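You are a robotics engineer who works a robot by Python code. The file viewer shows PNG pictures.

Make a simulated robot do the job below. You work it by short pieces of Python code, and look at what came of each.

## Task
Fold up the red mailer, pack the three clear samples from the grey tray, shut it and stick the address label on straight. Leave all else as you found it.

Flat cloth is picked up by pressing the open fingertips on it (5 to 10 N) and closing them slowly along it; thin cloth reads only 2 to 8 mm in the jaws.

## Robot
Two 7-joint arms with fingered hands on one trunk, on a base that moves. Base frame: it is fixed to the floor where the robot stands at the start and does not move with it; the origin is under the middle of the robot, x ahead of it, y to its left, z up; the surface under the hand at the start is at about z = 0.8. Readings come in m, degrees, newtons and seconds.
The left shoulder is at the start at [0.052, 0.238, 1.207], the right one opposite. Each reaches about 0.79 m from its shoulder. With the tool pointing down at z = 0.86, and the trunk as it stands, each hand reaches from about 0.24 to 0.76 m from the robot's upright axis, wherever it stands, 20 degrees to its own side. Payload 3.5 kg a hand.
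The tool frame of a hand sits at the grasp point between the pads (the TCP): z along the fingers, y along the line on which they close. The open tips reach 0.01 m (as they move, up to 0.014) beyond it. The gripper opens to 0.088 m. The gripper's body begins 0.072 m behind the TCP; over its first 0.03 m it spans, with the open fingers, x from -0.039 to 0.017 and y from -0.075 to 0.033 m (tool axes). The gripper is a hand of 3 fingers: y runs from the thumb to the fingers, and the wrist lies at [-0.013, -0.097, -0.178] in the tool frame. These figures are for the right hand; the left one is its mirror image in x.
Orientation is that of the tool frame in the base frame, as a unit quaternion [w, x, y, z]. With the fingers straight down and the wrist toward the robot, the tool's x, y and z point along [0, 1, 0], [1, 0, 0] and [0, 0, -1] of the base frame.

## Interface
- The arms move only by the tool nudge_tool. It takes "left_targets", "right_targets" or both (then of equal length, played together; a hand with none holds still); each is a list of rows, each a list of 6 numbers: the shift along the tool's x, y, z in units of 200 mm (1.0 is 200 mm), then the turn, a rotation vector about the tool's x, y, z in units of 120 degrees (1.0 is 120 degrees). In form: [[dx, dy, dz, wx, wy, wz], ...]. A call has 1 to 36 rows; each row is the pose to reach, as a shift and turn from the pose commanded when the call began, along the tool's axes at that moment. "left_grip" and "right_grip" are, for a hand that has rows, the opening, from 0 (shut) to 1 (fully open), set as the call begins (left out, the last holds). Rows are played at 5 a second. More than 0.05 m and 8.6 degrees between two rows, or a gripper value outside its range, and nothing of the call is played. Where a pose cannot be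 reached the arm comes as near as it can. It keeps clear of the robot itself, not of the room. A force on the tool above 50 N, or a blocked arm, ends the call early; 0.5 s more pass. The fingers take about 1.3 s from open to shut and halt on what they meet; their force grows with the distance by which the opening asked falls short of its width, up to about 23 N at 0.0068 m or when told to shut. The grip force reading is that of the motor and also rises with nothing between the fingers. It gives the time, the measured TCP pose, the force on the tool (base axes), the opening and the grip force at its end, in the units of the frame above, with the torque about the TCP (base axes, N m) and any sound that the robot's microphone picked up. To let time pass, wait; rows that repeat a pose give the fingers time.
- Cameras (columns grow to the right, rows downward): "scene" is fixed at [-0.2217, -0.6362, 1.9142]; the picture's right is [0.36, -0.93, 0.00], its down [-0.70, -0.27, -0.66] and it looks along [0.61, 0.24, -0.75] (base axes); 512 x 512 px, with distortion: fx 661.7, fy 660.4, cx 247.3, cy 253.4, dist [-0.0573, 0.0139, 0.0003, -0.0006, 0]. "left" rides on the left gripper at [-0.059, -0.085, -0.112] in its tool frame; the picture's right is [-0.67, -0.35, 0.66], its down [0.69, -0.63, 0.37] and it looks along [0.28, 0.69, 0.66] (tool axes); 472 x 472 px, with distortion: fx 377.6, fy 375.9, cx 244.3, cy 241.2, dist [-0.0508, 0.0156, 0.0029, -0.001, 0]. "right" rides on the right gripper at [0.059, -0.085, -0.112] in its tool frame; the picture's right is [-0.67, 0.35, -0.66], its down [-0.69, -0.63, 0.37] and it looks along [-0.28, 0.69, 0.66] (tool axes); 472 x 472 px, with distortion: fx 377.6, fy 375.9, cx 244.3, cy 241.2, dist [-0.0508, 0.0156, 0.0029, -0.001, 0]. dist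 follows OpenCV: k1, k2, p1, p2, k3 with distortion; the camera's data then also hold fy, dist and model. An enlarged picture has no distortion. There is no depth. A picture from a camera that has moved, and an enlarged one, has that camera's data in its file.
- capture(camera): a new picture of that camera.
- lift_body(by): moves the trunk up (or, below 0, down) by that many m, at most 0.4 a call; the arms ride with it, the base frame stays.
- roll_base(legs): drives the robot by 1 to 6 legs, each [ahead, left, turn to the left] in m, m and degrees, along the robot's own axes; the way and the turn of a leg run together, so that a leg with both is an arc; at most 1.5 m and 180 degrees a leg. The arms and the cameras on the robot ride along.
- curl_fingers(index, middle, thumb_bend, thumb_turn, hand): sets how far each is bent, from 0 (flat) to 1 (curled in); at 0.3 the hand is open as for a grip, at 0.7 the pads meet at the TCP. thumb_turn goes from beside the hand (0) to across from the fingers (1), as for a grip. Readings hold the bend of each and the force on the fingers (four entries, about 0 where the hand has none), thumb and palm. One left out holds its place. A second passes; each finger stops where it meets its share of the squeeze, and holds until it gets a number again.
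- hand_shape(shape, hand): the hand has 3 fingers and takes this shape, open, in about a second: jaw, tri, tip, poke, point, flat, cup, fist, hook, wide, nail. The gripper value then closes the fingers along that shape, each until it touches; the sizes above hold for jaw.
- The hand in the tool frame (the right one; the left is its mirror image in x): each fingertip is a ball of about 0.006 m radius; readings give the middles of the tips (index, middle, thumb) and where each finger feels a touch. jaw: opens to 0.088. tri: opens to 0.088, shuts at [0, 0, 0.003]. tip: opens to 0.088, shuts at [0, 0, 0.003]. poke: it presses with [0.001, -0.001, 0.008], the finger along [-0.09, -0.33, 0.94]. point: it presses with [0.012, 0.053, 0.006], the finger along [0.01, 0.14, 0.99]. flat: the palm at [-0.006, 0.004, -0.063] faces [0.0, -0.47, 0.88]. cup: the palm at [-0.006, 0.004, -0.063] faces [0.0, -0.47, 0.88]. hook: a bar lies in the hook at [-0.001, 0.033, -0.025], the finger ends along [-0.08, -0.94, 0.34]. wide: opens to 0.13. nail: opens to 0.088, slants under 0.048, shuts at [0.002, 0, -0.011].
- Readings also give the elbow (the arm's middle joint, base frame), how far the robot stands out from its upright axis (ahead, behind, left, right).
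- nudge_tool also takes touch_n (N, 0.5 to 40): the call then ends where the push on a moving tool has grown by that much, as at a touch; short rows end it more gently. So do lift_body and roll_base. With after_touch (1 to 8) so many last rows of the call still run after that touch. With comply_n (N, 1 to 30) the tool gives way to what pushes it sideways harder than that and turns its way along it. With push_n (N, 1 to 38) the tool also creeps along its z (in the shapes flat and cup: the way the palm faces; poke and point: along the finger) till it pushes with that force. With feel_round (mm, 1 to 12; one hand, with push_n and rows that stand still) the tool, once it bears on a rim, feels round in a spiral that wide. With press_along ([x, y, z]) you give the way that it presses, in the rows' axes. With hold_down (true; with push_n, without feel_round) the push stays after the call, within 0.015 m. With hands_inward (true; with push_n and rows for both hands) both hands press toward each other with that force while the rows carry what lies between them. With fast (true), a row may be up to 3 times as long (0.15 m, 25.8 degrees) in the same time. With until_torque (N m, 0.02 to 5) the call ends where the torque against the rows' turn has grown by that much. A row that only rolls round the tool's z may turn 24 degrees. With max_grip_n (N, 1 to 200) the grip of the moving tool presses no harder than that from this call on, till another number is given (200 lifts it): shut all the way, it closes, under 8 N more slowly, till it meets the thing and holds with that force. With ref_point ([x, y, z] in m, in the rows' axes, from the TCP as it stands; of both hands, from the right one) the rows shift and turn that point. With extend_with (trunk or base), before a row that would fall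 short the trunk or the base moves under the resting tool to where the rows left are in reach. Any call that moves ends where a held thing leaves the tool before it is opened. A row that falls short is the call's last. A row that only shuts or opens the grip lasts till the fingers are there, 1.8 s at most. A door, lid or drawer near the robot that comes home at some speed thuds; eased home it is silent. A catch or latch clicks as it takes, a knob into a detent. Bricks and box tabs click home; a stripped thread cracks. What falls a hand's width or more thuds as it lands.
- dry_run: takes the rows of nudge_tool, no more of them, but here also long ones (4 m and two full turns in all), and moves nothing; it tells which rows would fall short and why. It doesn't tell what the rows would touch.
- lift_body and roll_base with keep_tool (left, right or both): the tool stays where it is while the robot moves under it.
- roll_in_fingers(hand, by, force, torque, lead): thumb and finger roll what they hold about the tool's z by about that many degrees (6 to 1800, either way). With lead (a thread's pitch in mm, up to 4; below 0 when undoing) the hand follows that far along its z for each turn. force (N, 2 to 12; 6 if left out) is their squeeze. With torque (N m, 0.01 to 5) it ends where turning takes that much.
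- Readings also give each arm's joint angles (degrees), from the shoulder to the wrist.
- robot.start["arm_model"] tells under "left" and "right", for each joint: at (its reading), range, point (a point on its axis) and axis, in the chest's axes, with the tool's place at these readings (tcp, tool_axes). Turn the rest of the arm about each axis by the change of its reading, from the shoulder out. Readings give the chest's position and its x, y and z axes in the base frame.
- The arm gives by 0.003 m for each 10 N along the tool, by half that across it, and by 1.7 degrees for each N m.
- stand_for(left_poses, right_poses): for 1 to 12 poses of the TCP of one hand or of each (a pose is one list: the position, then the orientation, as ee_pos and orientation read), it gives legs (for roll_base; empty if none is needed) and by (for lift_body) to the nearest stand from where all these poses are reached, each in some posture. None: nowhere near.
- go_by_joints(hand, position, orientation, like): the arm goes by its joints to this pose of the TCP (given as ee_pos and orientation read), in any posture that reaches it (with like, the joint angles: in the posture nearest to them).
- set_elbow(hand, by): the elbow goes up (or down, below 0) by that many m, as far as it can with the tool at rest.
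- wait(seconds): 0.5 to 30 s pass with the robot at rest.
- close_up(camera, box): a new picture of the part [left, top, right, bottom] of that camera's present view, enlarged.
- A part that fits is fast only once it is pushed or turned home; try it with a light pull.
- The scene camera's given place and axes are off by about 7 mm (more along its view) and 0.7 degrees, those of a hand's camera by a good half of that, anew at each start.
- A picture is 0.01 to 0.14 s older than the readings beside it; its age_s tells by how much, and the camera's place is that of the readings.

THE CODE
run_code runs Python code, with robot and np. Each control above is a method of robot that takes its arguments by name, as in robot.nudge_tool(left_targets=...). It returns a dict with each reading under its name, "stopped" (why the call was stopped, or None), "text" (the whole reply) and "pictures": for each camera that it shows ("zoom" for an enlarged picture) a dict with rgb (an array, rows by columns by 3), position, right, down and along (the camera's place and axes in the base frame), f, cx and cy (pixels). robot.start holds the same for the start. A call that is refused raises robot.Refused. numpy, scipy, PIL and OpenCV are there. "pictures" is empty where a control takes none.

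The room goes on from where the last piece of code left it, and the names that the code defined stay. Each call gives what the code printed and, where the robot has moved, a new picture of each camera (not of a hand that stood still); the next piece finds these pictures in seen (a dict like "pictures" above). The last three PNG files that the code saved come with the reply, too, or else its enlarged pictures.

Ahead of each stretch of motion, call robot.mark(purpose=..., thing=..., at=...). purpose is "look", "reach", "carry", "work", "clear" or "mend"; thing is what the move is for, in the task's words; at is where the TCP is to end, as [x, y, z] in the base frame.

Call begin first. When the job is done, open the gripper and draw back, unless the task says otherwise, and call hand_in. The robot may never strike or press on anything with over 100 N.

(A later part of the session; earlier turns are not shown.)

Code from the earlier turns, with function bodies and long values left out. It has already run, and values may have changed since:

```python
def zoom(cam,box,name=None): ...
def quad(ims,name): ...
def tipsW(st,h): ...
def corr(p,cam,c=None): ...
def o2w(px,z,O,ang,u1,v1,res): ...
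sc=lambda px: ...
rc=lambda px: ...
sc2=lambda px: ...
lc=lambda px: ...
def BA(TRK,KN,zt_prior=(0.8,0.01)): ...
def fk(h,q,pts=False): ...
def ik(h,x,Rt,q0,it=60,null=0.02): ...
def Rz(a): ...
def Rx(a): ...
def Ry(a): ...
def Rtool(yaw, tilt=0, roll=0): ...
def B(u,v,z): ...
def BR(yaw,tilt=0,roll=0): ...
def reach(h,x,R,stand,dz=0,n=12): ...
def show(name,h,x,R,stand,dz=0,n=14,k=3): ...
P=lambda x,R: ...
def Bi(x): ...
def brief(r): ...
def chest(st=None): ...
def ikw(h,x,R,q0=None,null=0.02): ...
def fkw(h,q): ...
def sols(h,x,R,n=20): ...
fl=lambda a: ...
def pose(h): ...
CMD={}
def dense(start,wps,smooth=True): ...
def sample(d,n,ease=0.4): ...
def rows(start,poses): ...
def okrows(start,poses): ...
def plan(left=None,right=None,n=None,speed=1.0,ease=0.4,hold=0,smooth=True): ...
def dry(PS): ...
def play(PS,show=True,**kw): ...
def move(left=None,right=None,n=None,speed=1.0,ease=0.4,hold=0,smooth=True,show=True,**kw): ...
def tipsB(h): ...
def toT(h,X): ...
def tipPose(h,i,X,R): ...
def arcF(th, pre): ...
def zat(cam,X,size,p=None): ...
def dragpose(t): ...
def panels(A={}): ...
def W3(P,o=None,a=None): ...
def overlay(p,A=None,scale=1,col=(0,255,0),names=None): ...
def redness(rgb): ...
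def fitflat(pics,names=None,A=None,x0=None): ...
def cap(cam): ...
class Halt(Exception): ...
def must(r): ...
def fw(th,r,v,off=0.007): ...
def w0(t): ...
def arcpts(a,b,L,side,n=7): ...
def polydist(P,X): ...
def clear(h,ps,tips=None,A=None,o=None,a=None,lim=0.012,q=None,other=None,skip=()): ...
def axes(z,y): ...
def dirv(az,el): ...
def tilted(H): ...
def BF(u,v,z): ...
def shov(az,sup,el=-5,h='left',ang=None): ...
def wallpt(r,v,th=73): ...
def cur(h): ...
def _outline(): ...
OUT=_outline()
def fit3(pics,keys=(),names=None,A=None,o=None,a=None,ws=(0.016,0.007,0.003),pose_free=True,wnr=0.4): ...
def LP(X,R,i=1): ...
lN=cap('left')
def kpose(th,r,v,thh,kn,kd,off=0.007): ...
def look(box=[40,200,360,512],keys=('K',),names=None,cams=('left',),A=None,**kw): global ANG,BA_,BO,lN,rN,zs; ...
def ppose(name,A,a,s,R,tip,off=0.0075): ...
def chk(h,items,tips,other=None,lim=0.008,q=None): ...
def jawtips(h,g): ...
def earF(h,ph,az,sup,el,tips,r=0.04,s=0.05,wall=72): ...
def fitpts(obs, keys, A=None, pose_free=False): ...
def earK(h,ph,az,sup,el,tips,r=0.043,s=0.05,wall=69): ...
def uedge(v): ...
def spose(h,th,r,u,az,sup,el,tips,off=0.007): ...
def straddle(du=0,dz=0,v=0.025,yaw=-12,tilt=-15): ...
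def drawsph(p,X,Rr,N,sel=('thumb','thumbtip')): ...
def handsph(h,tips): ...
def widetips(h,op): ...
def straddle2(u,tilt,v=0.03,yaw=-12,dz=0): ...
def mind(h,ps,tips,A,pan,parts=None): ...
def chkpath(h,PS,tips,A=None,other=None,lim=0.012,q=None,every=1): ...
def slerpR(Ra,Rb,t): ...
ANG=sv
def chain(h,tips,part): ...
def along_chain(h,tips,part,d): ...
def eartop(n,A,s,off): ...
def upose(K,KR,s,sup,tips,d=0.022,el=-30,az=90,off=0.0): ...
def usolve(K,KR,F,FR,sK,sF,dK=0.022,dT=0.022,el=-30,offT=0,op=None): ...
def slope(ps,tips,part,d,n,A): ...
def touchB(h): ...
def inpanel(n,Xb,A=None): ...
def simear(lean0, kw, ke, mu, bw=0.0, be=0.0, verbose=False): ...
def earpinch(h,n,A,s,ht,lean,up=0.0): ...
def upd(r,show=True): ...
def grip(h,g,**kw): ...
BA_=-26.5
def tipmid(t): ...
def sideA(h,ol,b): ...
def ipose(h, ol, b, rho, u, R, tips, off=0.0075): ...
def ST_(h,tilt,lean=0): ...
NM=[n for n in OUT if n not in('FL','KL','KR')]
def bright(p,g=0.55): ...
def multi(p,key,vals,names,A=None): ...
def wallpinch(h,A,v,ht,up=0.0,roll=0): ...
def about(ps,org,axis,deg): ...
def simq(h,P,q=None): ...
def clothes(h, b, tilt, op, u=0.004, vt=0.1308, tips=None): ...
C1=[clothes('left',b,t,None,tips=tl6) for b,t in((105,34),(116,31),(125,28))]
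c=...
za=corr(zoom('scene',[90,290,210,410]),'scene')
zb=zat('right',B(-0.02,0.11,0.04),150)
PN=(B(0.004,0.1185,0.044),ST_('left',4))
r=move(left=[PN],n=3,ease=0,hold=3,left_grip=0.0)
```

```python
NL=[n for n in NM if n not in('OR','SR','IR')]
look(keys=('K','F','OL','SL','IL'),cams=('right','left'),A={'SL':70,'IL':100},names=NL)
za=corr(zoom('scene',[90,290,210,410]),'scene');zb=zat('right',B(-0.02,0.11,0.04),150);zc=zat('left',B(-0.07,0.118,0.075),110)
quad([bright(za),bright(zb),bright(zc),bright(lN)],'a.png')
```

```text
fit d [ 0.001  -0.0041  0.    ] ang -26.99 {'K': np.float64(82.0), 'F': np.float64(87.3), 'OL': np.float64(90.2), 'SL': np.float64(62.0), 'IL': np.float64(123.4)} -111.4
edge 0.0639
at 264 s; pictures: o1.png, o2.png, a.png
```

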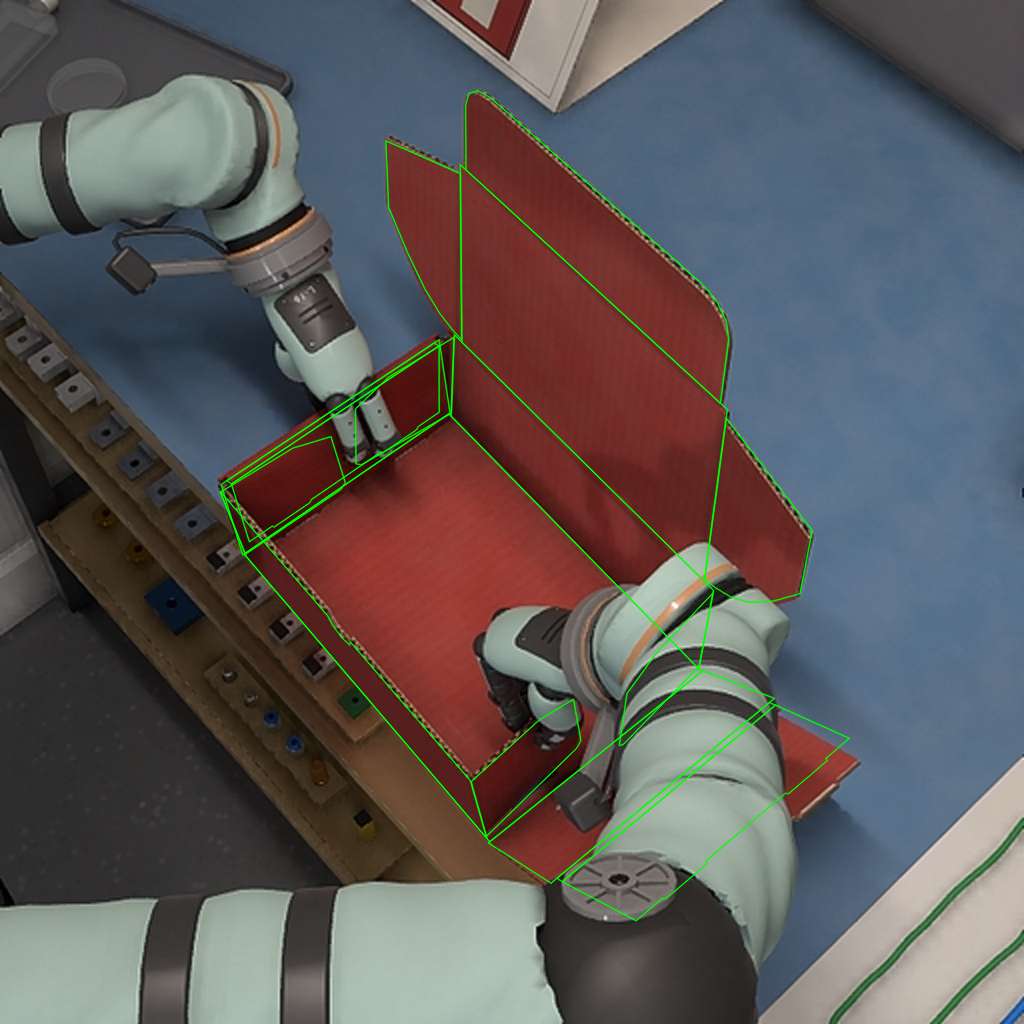

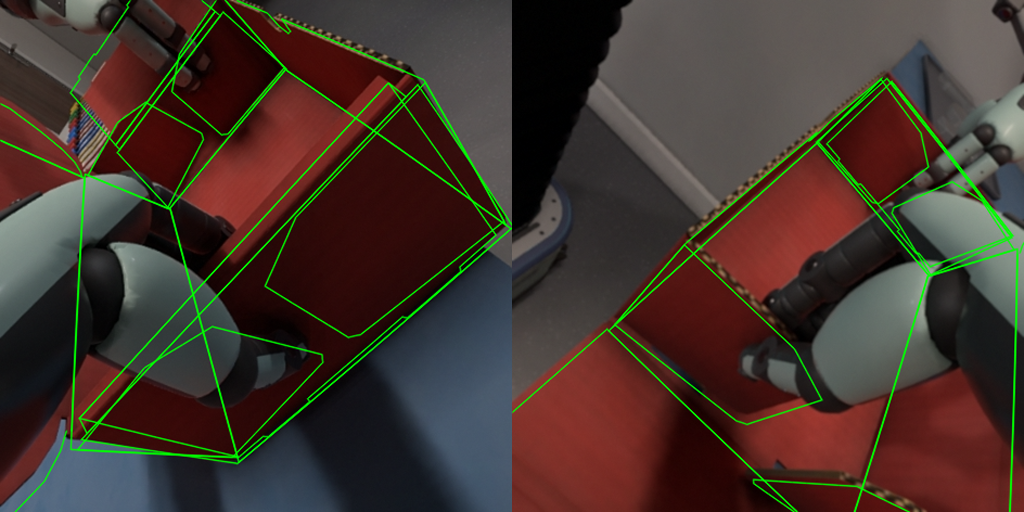

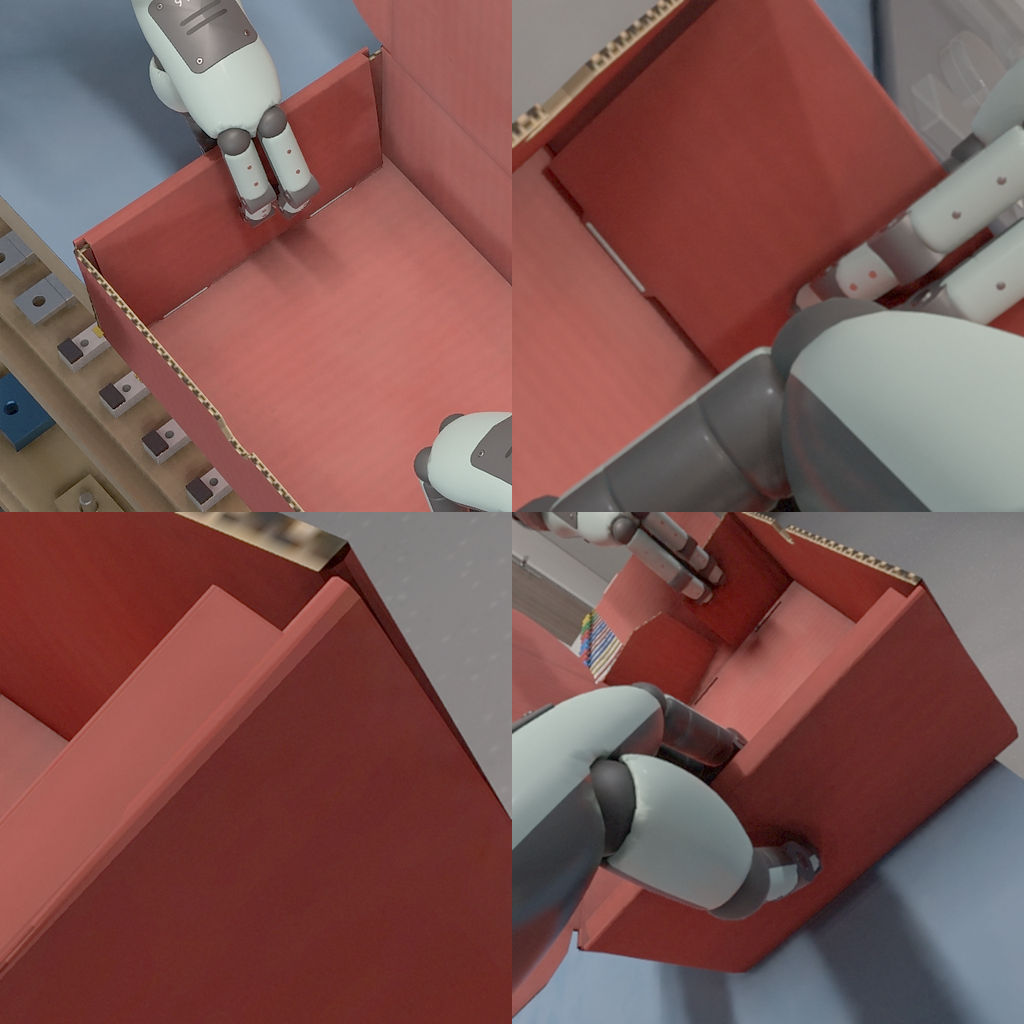

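```python
r=grip('left',0.0,max_grip_n=200)
print(r['text'][-600:])
print(tipsB('left').round(4))
look(keys=('K','F','OL','SL','IL'),cams=('right','left'),A={'SL':70,'IL':108},names=NL)
za=corr(zoom('scene',[90,290,210,410]),'scene');zb=zat('right',B(-0.02,0.11,0.04),150);zc=zat('left',B(-0.07,0.118,0.075),110)
quad([bright(za),bright(zb),bright(zc),bright(lN)],'a.png')
```

```text
t 264.8 stopped: None
  left box [0.0032 0.1215 0.0448] F [-0.5  0.7 -0.5] op 0.0114 ff [10.7, 5.9, 0.0, 0.0, 17.3, 0.1] q [44, 22, -33, 79, 99, -90, -30]
  right box [-0.0349 -0.109   0.059 ] F [-0.3 -1.   0.2] op 0.0 ff [12.9, 9.6, 0.1, 0.1, 23.3, 0.0] q [81, 62, -105, 94, -53, 46, 87]
  | left_mean force: [0.55, 1.09, 0.0]
  | left_touch: [[-0.0051, 0.007, 0.0015], [0.0092, 0.0072, 0.0019], [-0.0002, -0.0025, 0.0013]]
  | right_mean force: [-0.78, -0.98, 0.13]
  | right_touch: [[0.005, -0.0022, 0.0029], [-0.0107, -0.0036, 0.0037], [-0.0007, -0.0062, 0.002]]
  | left joints allow a turn about the tool's z of: [200.0, -120.0]
001, 0.0027], [-0.0097, 0.0009, 0.0032], [-0.001, -0.0089, 0.0017]]
right_touch: [[0.005, -0.0022, 0.0029], [-0.0107, -0.0036, 0.0037], [-0.0007, -0.0062, 0.002]]
right_joint angles: [81.3, 62.4, -105.1, 93.6, -52.6, 46.0, 86.7]
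right_elbow: [0.0066, -0.5104, 1.2125]
left joints allow a turn about the tool's z of: [200.0, -120.0]
trunk travel left (down, up): [-0.277, 0.177]
robot x, y, heading: [-0.0744, -0.0011, -24.5]
stands out: [0.556, 0.257, 0.384, 0.512]
chest position: [-0.0746, 0.0004, 1.202]
chest axes: [[0.9054, -0.4153, -0.0879], [0.4169, 0.9089, 0.0006], [0.0796, -0.0372, 0.9961]]
[[-0.0021  0.1109  0.0433]
 [ 0.0128  0.1109  0.0442]
 [ 0.0029  0.1275  0.0442]]
fit d [-0.0013 -0.0007  0.    ] ang -27.47 {'K': np.float64(82.2), 'F': np.float64(88.8), 'OL': np.float64(90.4), 'SL': np.float64(69.1), 'IL': np.float64(115.6)} -118.2
edge 0.0625
at 265 s; pictures: scene, left, o1.png, o2.png, a.png
```

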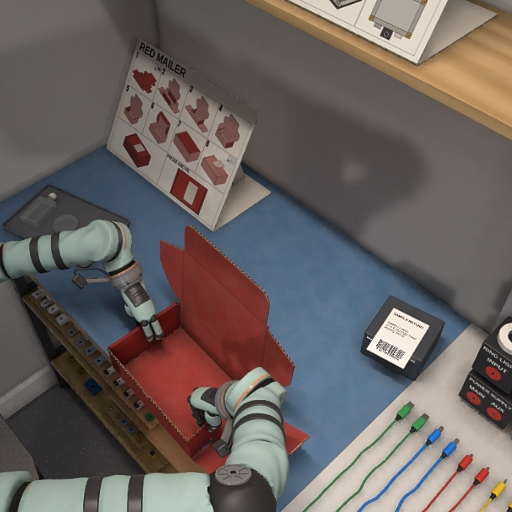

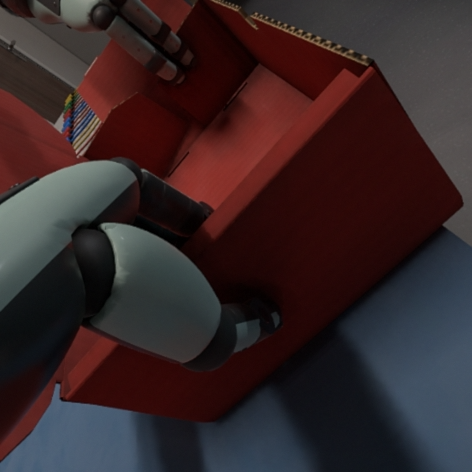

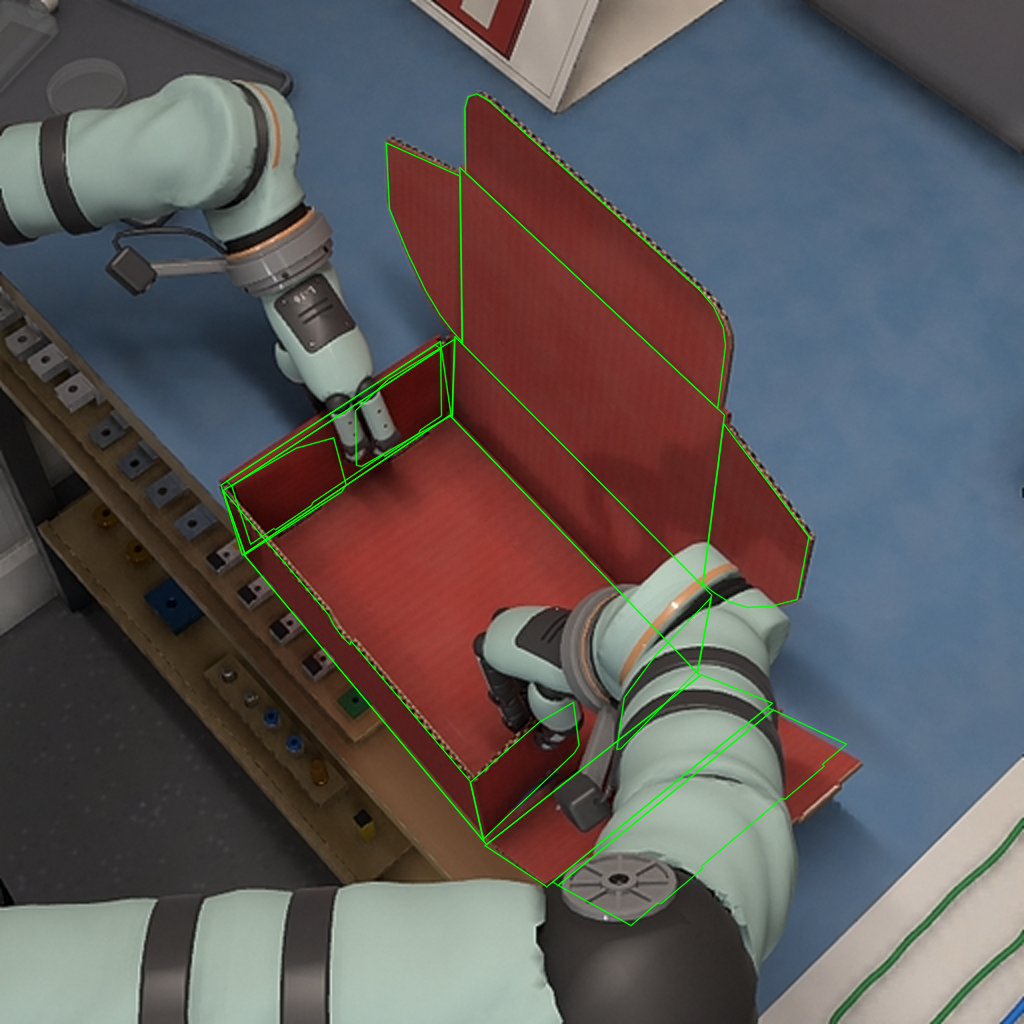

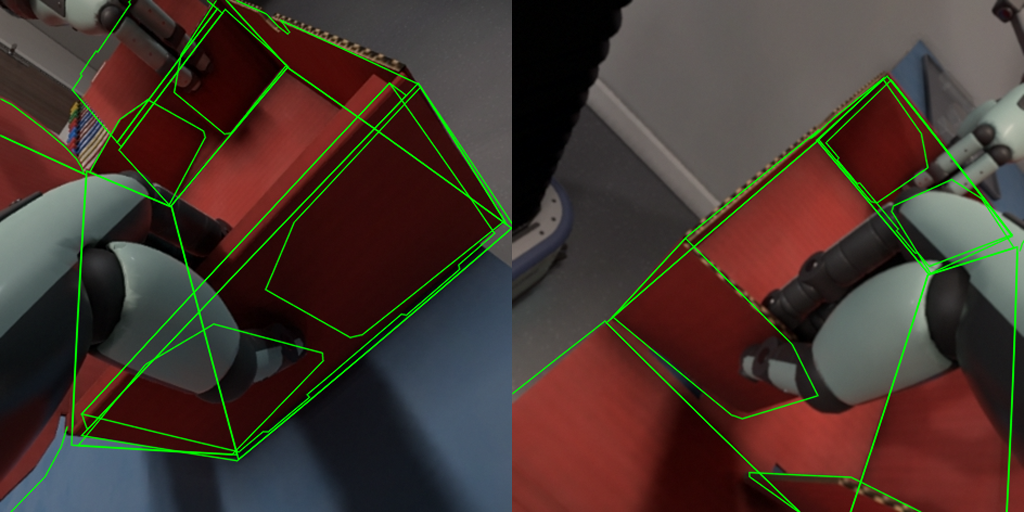

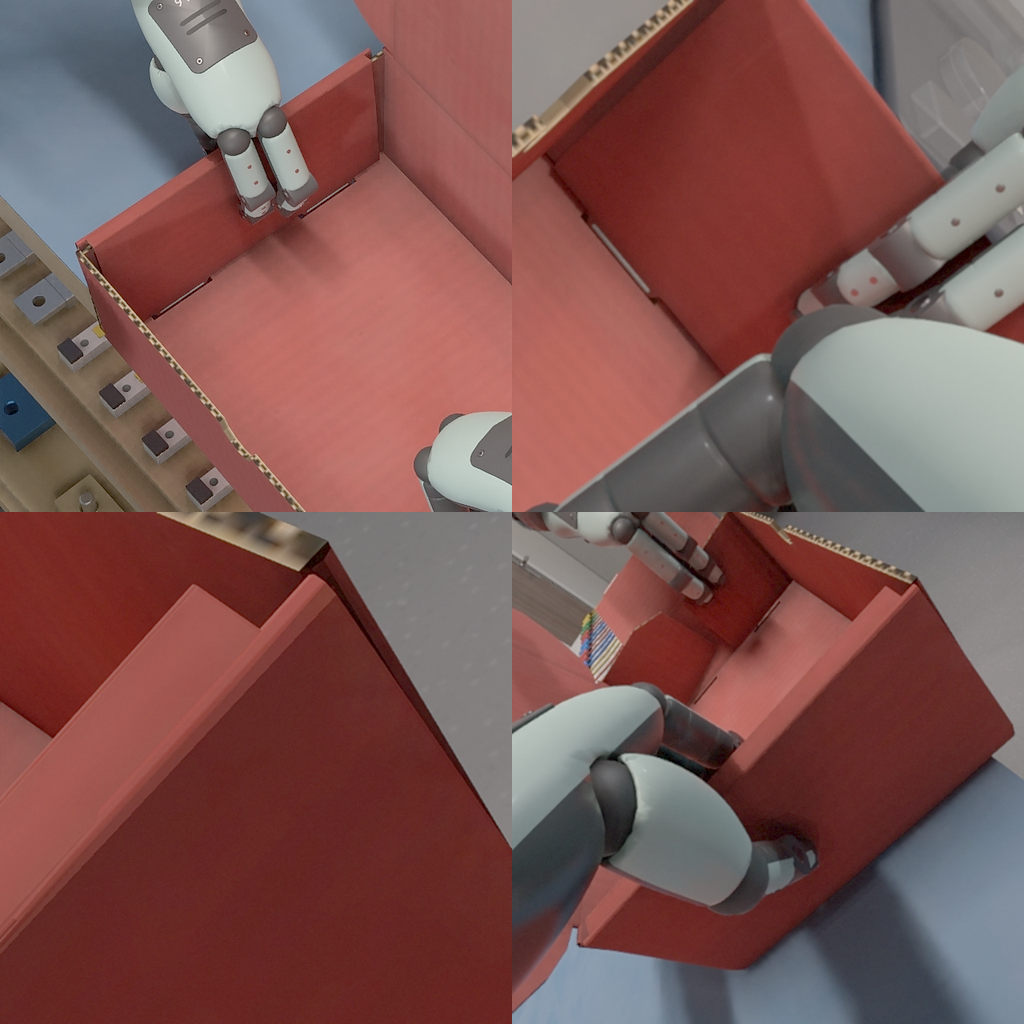

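```python
pl,Rl=cur('left')
robot.mark(purpose='work',thing='red mailer (press the left tabs home)',at=fl(pl-[0,0,0.012]))
r=move(left=[(pl-[0,0,0.012],Rl)],n=6,ease=0,hold=2)
print(tipsB('left').round(4))
look(keys=('K','F','OL','SL','IL'),cams=('right','left'),A={'SL':75,'IL':105},names=NL)
za=corr(zoom('scene',[90,290,210,410]),'scene');zb=zat('right',B(-0.02,0.11,0.04),150);zc=zat('left',B(-0.07,0.118,0.075),110)
quad([bright(za),bright(zb),bright(zc),bright(lN)],'a.png')
```

```text
t 266.5 stopped: None
  left box [0.0043 0.1216 0.0382] F [-0.1  4.5 14.8] op 0.0114 ff [12.4, 6.9, 0.0, 0.0, 23.2, 0.0] q [43, 22, -33, 78, 99, -89, -32]
  right box [-0.0328 -0.109   0.0589] F [ 0.3 -0.4  1.1] op 0.0 ff [12.8, 10.0, 0.1, 0.0, 23.5, 0.0] q [81, 62, -105, 93, -52, 46, 87]
  | left_mean force: [1.66, 3.38, 14.99]
  | left_touch: [[-0.006, 0.0068, 0.0022], [0.0097, 0.006, 0.0013], [-0.0007, -0.0037, 0.0014]]
  | right_mean force: [0.17, -0.91, 1.13]
  | right_touch: [[0.0052, -0.0031, 0.0027], [-0.0108, -0.0028, 0.0032], [-0.001, -0.0059, 0.0016]]
  | left joints allow a turn about the tool's z of: [80.0, -110.0]
  err left 0.0055 0.4 rows 8
[[-0.0014  0.1113  0.0364]
 [ 0.0133  0.1112  0.0372]
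 [ 0.0034  0.1276  0.0367]]
fit d [-0.0011  0.0007  0.    ] ang -27.03 {'K': np.float64(82.4), 'F': np.float64(88.2), 'OL': np.float64(89.5), 'SL': np.float64(78.7), 'IL': np.float64(106.0)} -122.0
edge 0.0615
at 267 s; pictures: scene, left, o1.png, o2.png, a.png
```

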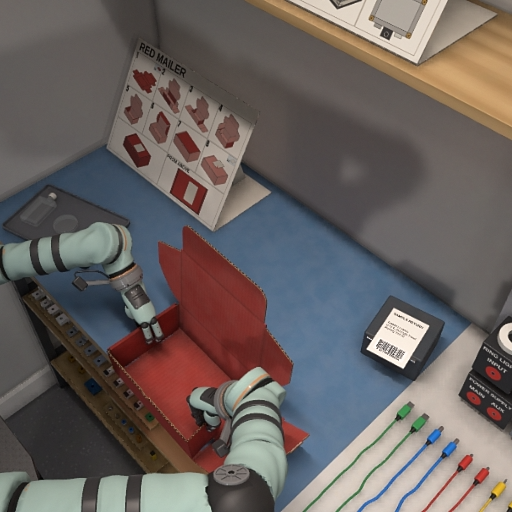

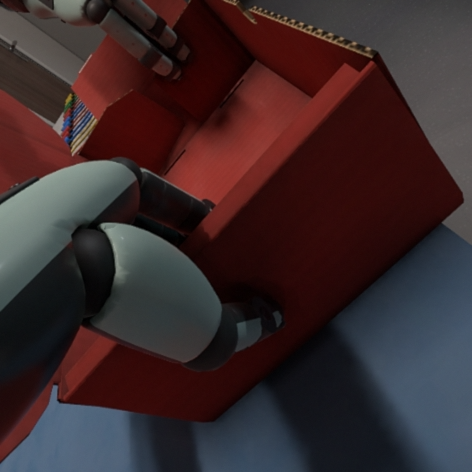

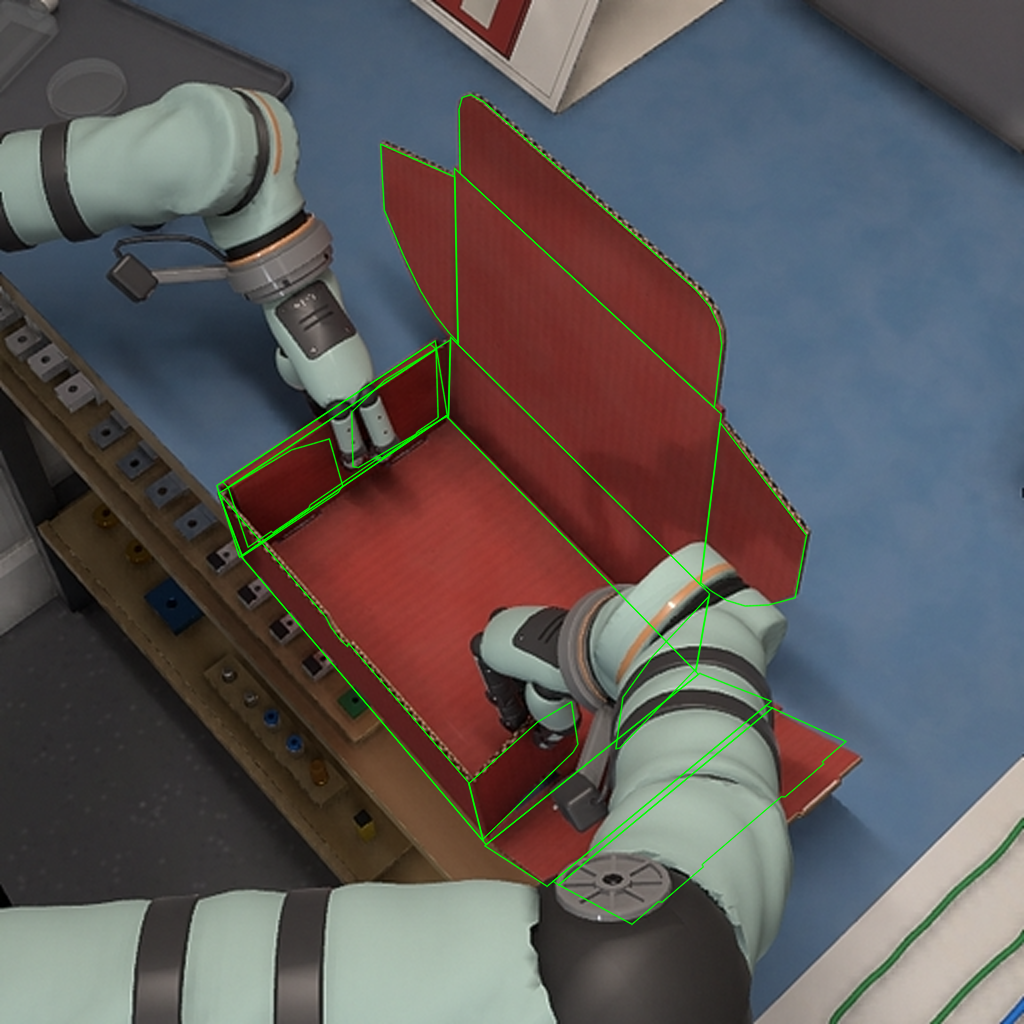

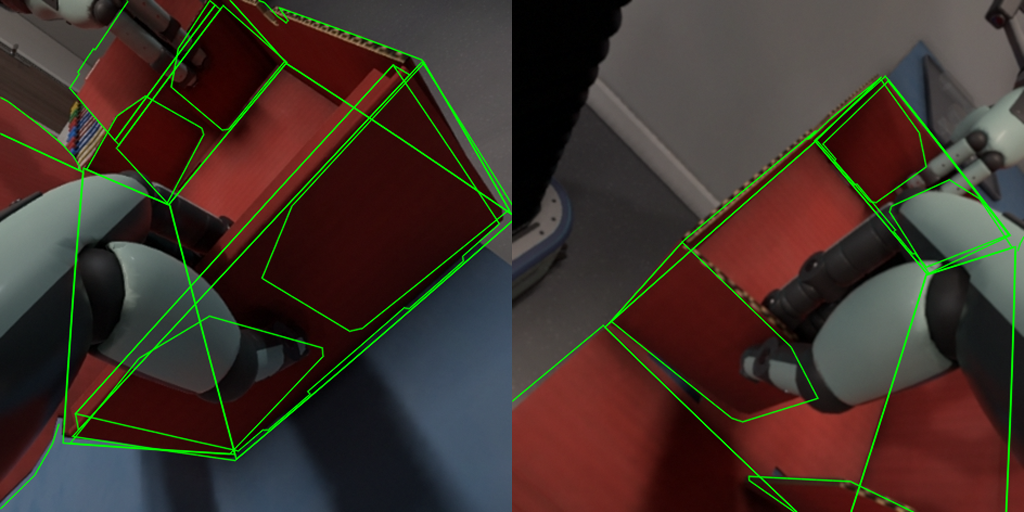

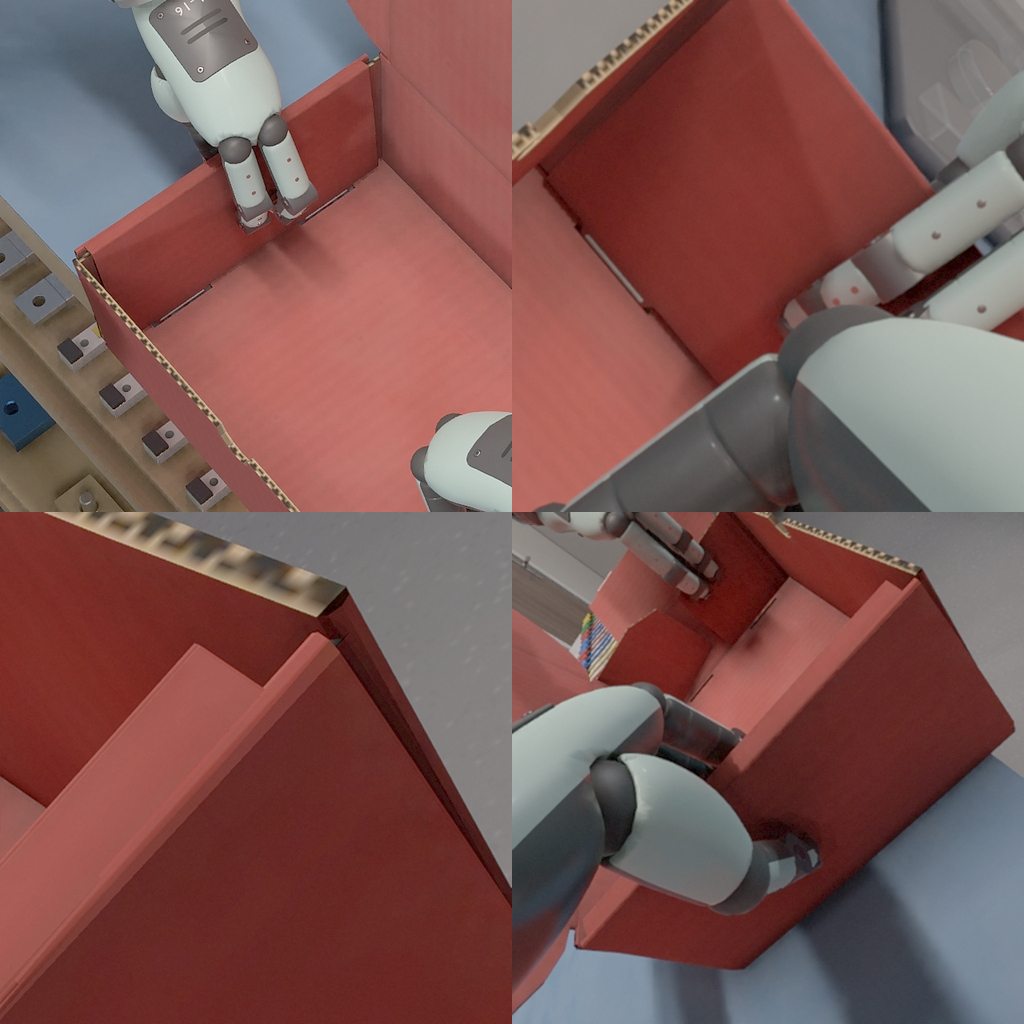

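```python
r=upd(robot.nudge_tool(left_targets=[[0]*6]*12,left_grip=0.0,max_grip_n=7,push_n=25))
CMD.pop('left',None)
print(tipsB('left').round(4))
look(keys=('K','F','OL','SL','IL'),cams=('right','left'),A={'SL':75,'IL':105},names=NL)
za=corr(zoom('scene',[90,290,210,410]),'scene');zb=zat('right',B(-0.02,0.11,0.04),150);zc=zat('left',B(-0.07,0.118,0.075),110)
quad([bright(za),bright(zb),bright(zc),bright(lN)],'a.png')
```

```text
t 269.4 stopped: None
  left box [0.0063 0.1189 0.011 ] F [-1.8  2.6 23.9] op 0.0102 ff [1.3, 0.4, 0.0, 0.0, 8.0, 17.0] q [42, 19, -33, 73, 96, -86, -37]
  right box [-0.0327 -0.1093  0.0589] F [ 2.   1.4 -0.1] op 0.0 ff [15.4, 8.2, 0.1, 0.0, 22.7, 0.0] q [81, 62, -105, 93, -52, 46, 87]
  | left_mean force: [1.2, 2.78, 13.29]
  | left_touch: [[-0.004, 0.0041, 0.0018], [0.0082, 0.0045, 0.002], [-0.0001, -0.0046, 0.0024]]
  | right_mean force: [0.33, -0.26, 0.54]
  | right_touch: [[0.0054, -0.0016, 0.0029], [-0.0057, -0.0021, 0.0032], [-0.001, -0.0054, 0.0009]]
  | left joints allow a turn about the tool's z of: [60.0, -100.0]
  | heard: click, click
[[0.0021 0.1096 0.0098]
 [0.0151 0.1102 0.0098]
 [0.0061 0.1291 0.0087]]
fit d [ 0.0003 -0.0002  0.    ] ang -27.07 {'K': np.float64(82.8), 'F': np.float64(87.6), 'OL': np.float64(91.5), 'SL': np.float64(68.1), 'IL': np.float64(117.2)} -108.2
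edge 0.0617
at 269 s; pictures: scene, left, o1.png, o2.png, a.png
```

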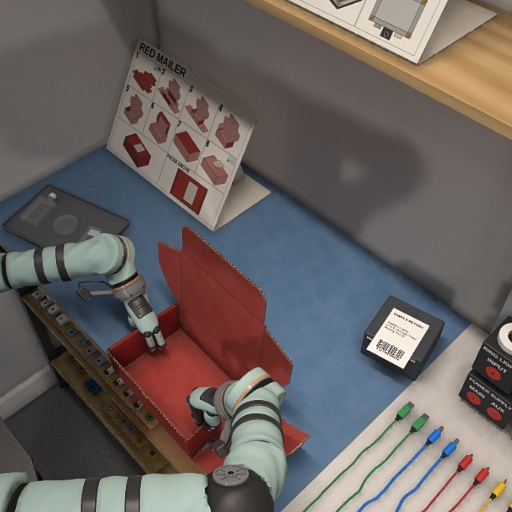

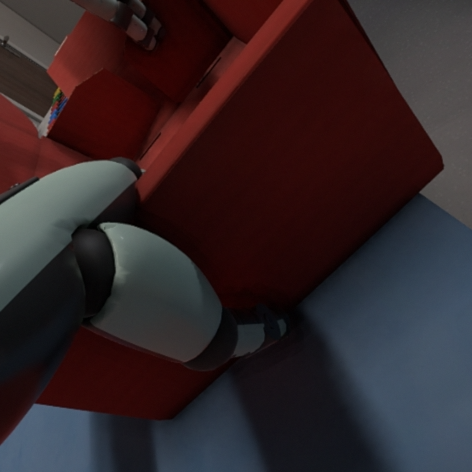

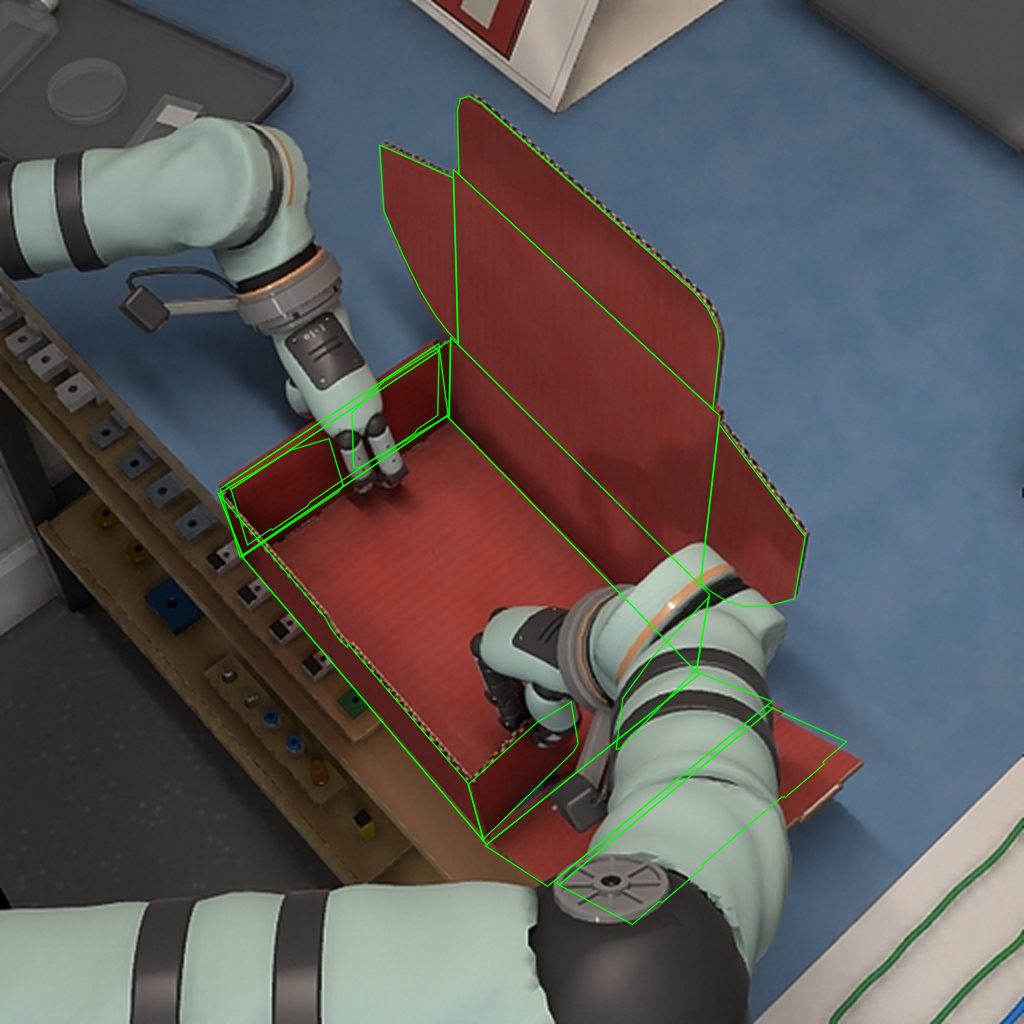

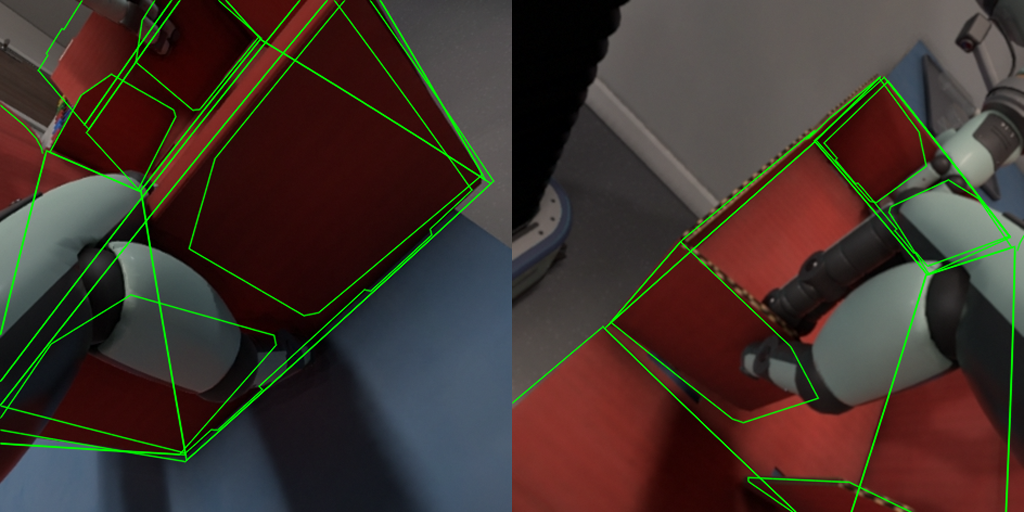

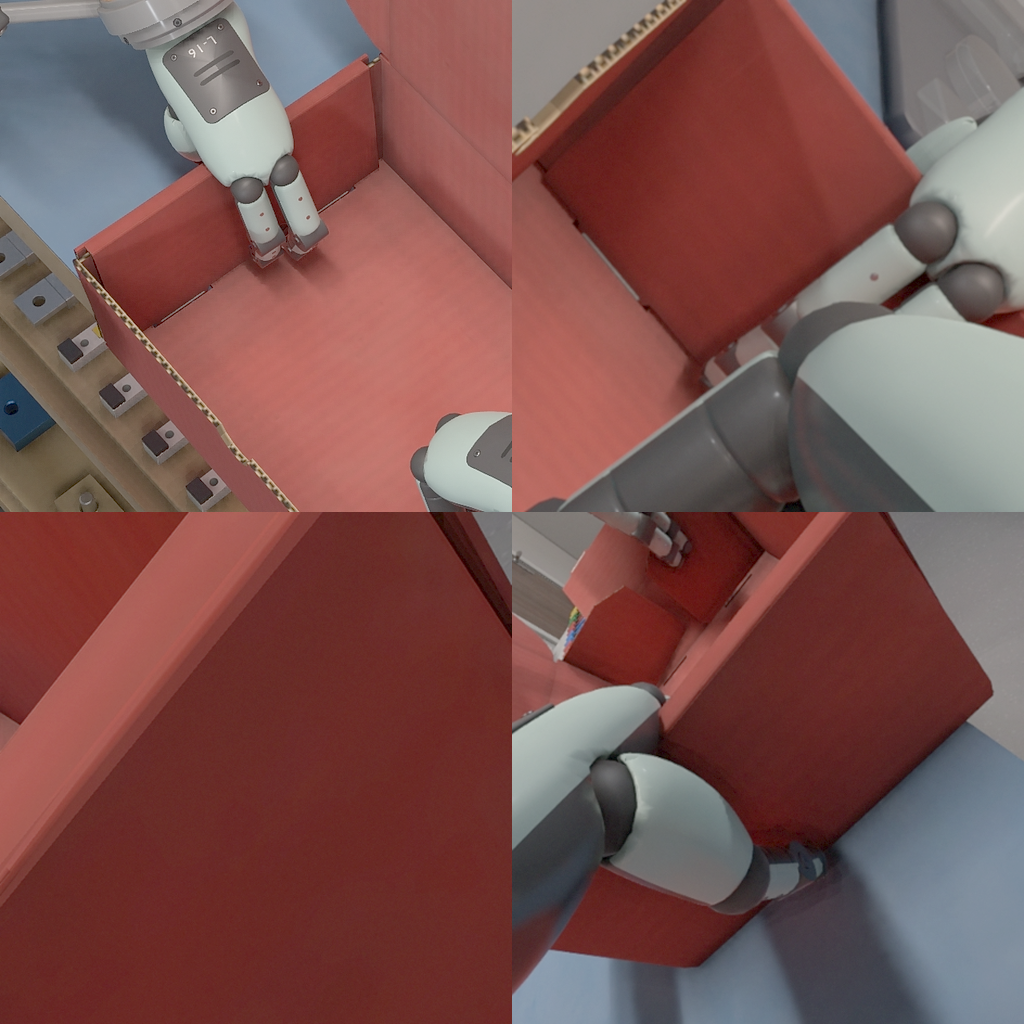

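```python
ANG.update(SL=80,IL=100,OL=90)
za=zat('scene',B(0.08,0.12,0.06),60);zb=zat('scene',B(-0.075,0.12,0.06),60);zc=zat('left',B(0.05,-0.12,0.05),130);zd=zat('scene',B(0.085,-0.12,0.06),80)
quad([multi(za,'K',(83,87),['K','OL']),bright(zb),multi(zc,'K',(83,87),['KR']),multi(zd,'K',(83,87),['K','KR'])],'a.png')
zs=corr(zoom('scene',[40,200,360,512]),'scene')
o_,a_,A_=fit3([zs,lN],keys=('OR','SR'),A={**ANG,'OR':32},pose_free=False,names=['OR','IR']);ANG.update(OR=A_['OR'],SR=A_['SR'])
```

```text
fit d [0. 0. 0.] ang -27.07 {'OR': np.float64(41.7), 'SR': np.float64(-10.9)} -23.6
at 269 s; pictures: a.png
```

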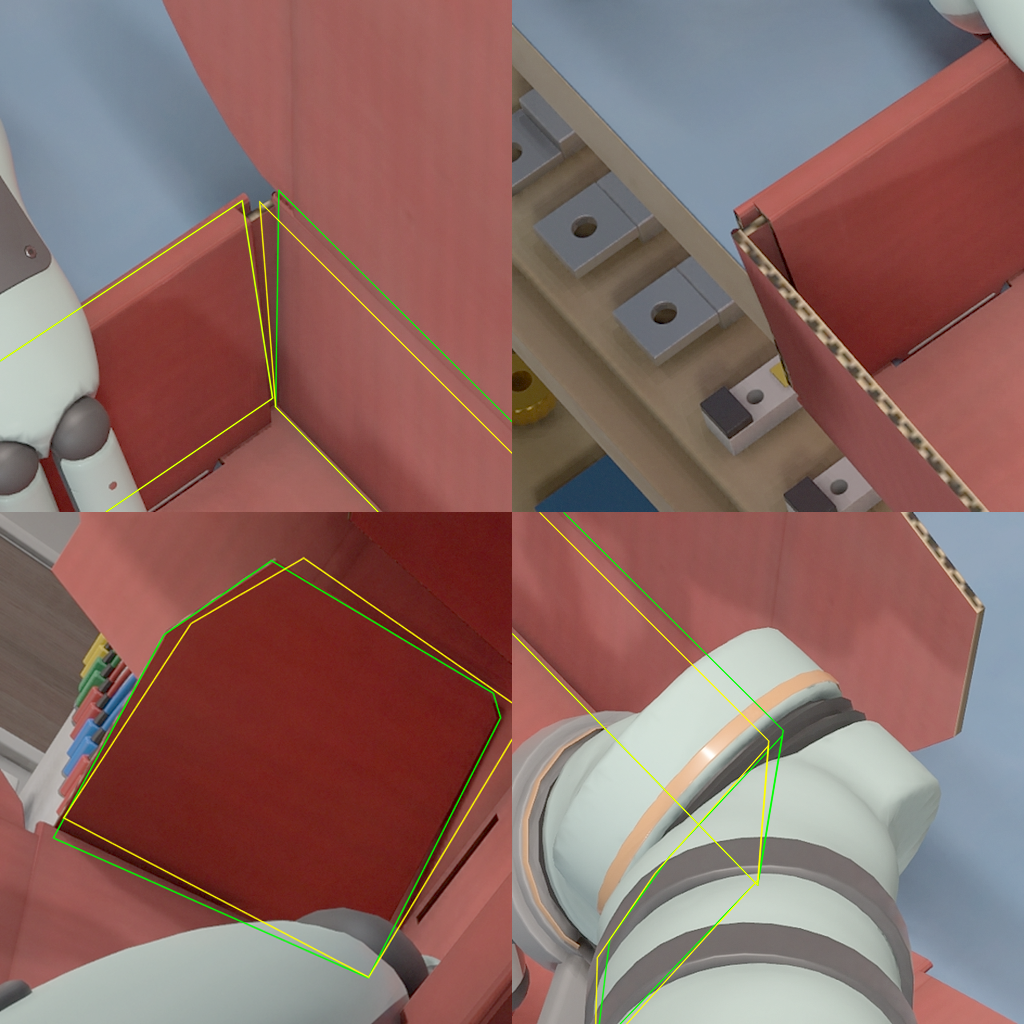

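```python
ANG.update(OR=35,SR=0,IR=0,K=83.5,F=88,FL=90,KL=90,KR=80,FR=97,SL=90,IL=90,OL=90)
tr6=widetips('right',0.058)
sh=lambda a,s,e:shov(a,s,e,'right')
RR=[(27,0,0.058,-0.036,sh(82,12,0)),(40,3,0.054,-0.034,sh(82,10,0)),(57,7,0.055,-0.025,sh(88,-18,-10)),(73,12,0.057,-0.010,sh(90,-50,-24)),(84,22,0.059,0.0,sh(90,-78,-38)),(88,34,0.058,0.002,ST_('right',46)),(89,52,0.054,0.002,ST_('right',42)),(90,72,0.049,0.002,ST_('right',38)),(90,92,0.044,0.002,ST_('right',36))]
itR=[ipose('right',*w,tr6) for w in RR];s0=itR[0][1]
p1,R1=pose('right');CMD.pop('right',None)
wr=[(p1+[0,0,0.045],R1),(B(-0.065,-0.14,0.14),slerpR(R1,s0[1],0.2)),(B(-0.115,-0.20,0.145),slerpR(R1,s0[1],0.6)),(B(-0.138,-0.25,0.11),slerpR(R1,s0[1],0.92)),(s0[0]+Rz(BA_)@np.array([-0.045,-0.022,0.008]),s0[1])]
PS=plan(right=wr,speed=0.95)
q=chkpath('right',PS['right'],tr6,{**ANG,'FR':85,'F':84},lim=0.012,other=('left',pose('left'),None))
q=chk('right',itR,tr6,q=q,lim=0.008,other=('left',pose('left'),None))
dry(PS)
```

```text
0 [-0.033 -0.109  0.087] [  84   64 -105   95  -53   48   88] 0.0 {}
1 [-0.033 -0.109  0.107] [  86   66 -104   97  -53   50   89] 0.0 {}
2 [-0.036 -0.112  0.119] [  85   68 -103   97  -50   52   90] 0.0 {}
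3 [-0.044 -0.12   0.128] [  83   71 -101   98  -46   53   90] 0.0 {}
4 [-0.054 -0.129  0.136] [ 81  75 -99  99 -42  54  90] 0.0 {}
5 [-0.064 -0.139  0.14 ] [ 77  78 -98 100 -38  55  89] 0.0 {}
6 [-0.071 -0.147  0.141] [ 74  80 -96 100 -33  56  89] 0.0 {}
7 [-0.079 -0.155  0.142] [ 70  82 -95 100 -28  56  88] 0.0 {}
8 [-0.087 -0.163  0.143] [ 67  84 -94 100 -22  57  87] 0.0 {}
9 [-0.094 -0.172  0.144] [ 63  86 -93 101 -17  58  86] 0.0 {}
10 [-0.101 -0.181  0.145] [ 59  88 -92 101 -11  59  85] 0.0 {}
11 [-0.108 -0.189  0.145] [ 55  89 -92 101  -5  60  84] 0.0 {}
12 [-0.114 -0.198  0.145] [ 51  91 -91 102   0  61  83] 0.0 {}
13 [-0.12  -0.206  0.144] [ 48  92 -91 102   6  62  83] 0.0 {}
14 [-0.126 -0.214  0.142] [ 45  92 -91 103  11  63  81] 0.0 {}
15 [-0.133 -0.222  0.137] [ 41  93 -92 103  16  65  80] 0.0 {}
16 [-0.138 -0.23   0.131] [ 38  93 -92 103  21  67  80] 0.0 {}
17 [-0.14  -0.238  0.123] [ 36  92 -93 103  25  68  79] 0.0 {}
18 [-0.14  -0.245  0.116] [ 34  91 -93 102  28  69  80] 0.0 {}
19 [-0.136 -0.253  0.107] [ 32  90 -93 100  31  71  81] 0.0 {}
20 [-0.126 -0.265  0.089] [ 31  86 -93  96  33  72  84] 0.0 {}
21 [-0.115 -0.277  0.071] [ 30  83 -93  90  35  74  87] 0.0 {}
(27, 0) [-0.07  -0.255  0.063] [ 35  78 -92  86  38  68  91] 0.0 {'indextip-IR': 0}
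(40, 3) [-0.068 -0.234  0.092] [ 36  81 -91  94  42  64  87] 0.0 {'indextip-IR': 0}
(57, 7) [-0.059 -0.207  0.109] [ 35  78 -84  91  30  69  66] 0.0 {'indextip-IR': 0}
(73, 12) [-0.035 -0.175  0.118] [ 40  73 -79  84  13  72  49] 0.0 {'indextip-IR': 0, 'middletip-IR': 5}
(84, 22) [-0.011 -0.145  0.121] [ 49  68 -79  78  -7  74  40] 0.0 {'indextip-IR': 0, 'middletip-IR': 2}
(88, 34) [ 0.    -0.126  0.116] [ 55  64 -80  73 -18  79  35] 0.0 {'indextip-IR': 0, 'middletip-IR': 0}
(89, 52) [-0.    -0.112  0.104] [ 56  63 -81  75 -19  72  38] 0.0 {'thumbtip-OR': 5, 'thumbtip-SR': 5, 'indextip-IR': 0, 'middletip-IR': 0}
(90, 72) [-0.    -0.104  0.088] [ 58  62 -83  75 -20  67  41] 0.0 {'thumbtip-KR': 8, 'thumbtip-OR': 0, 'indextip-IR': 0, 'middletip-IR': 0}
(90, 92) [ 0.    -0.104  0.072] [ 57  60 -84  74 -21  66  41] 0.0 {'thumbtip-KR': 7, 'thumbtip-OR': 1, 'indextip-IR': 0, 'middletip-IR': 0}
dry: every row is in reach
right fingertips at the last pose, as now bent (base frame): [[0.092, -0.466, 0.877], [0.091, -0.465, 0.866], [0.083, -0.462, 0.873]]
at 269 s; pictures: scene
```

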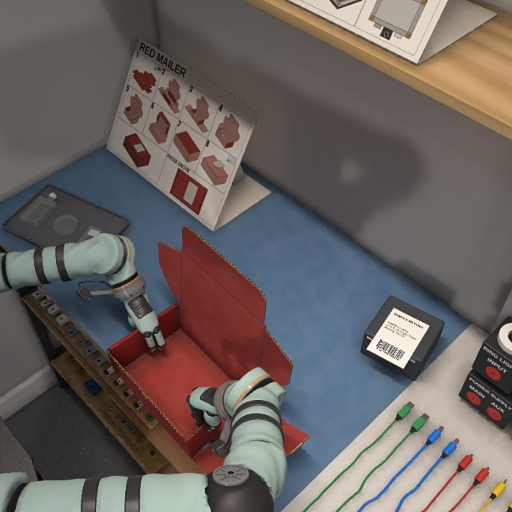

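```python
robot.mark(purpose='reach',thing='red mailer (right side wall)',at=fl(s0[0]))
PS2={'right':[(p1,R1)]*3+PS['right']}
r=must(play(PS2,right_grip=0.058/0.13))
CMD.pop('right',None)
look(keys=('K','F','OR','SR','FR','KR'),cams=('right','left'),A={'F':84,'FR':82},names=[n for n in OUT if n not in('FL','KL','IL','SL')])
```

```text
t 276.9 stopped: None
  left box [0.006  0.1186 0.0107] F [-0.7  3.1 21.5] op 0.0101 ff [1.1, 0.3, 0.0, 0.0, 7.4, 17.0] q [42, 20, -33, 73, 96, -86, -37]
  right box [-0.1142 -0.2777  0.0718] F [ 0.3 -0.3 -0.1] op 0.0562 ff [0.0, 0.1, 0.1, 0.0, 0.0, 0.0] q [35, 84, -99, 92, 37, 76, 84]
  | left_touch: [[-0.0044, 0.0042, 0.0028], [0.0093, 0.0037, 0.0018], [0.0004, -0.0059, 0.002]]
  | right joints allow a turn about the tool's z of: [60.0, -90.0]
  err right 0.0009 0.2 rows 25
fit d [ 0.002  -0.0032  0.    ] ang -26.48 {'K': np.float64(83.2), 'F': np.float64(87.3), 'OR': np.float64(32.0), 'SR': np.float64(7.3), 'FR': np.float64(71.4), 'KR': np.float64(80.8)} -161.6
edge 0.0636
at 277 s; pictures: scene, right, o1.png, o2.png
```

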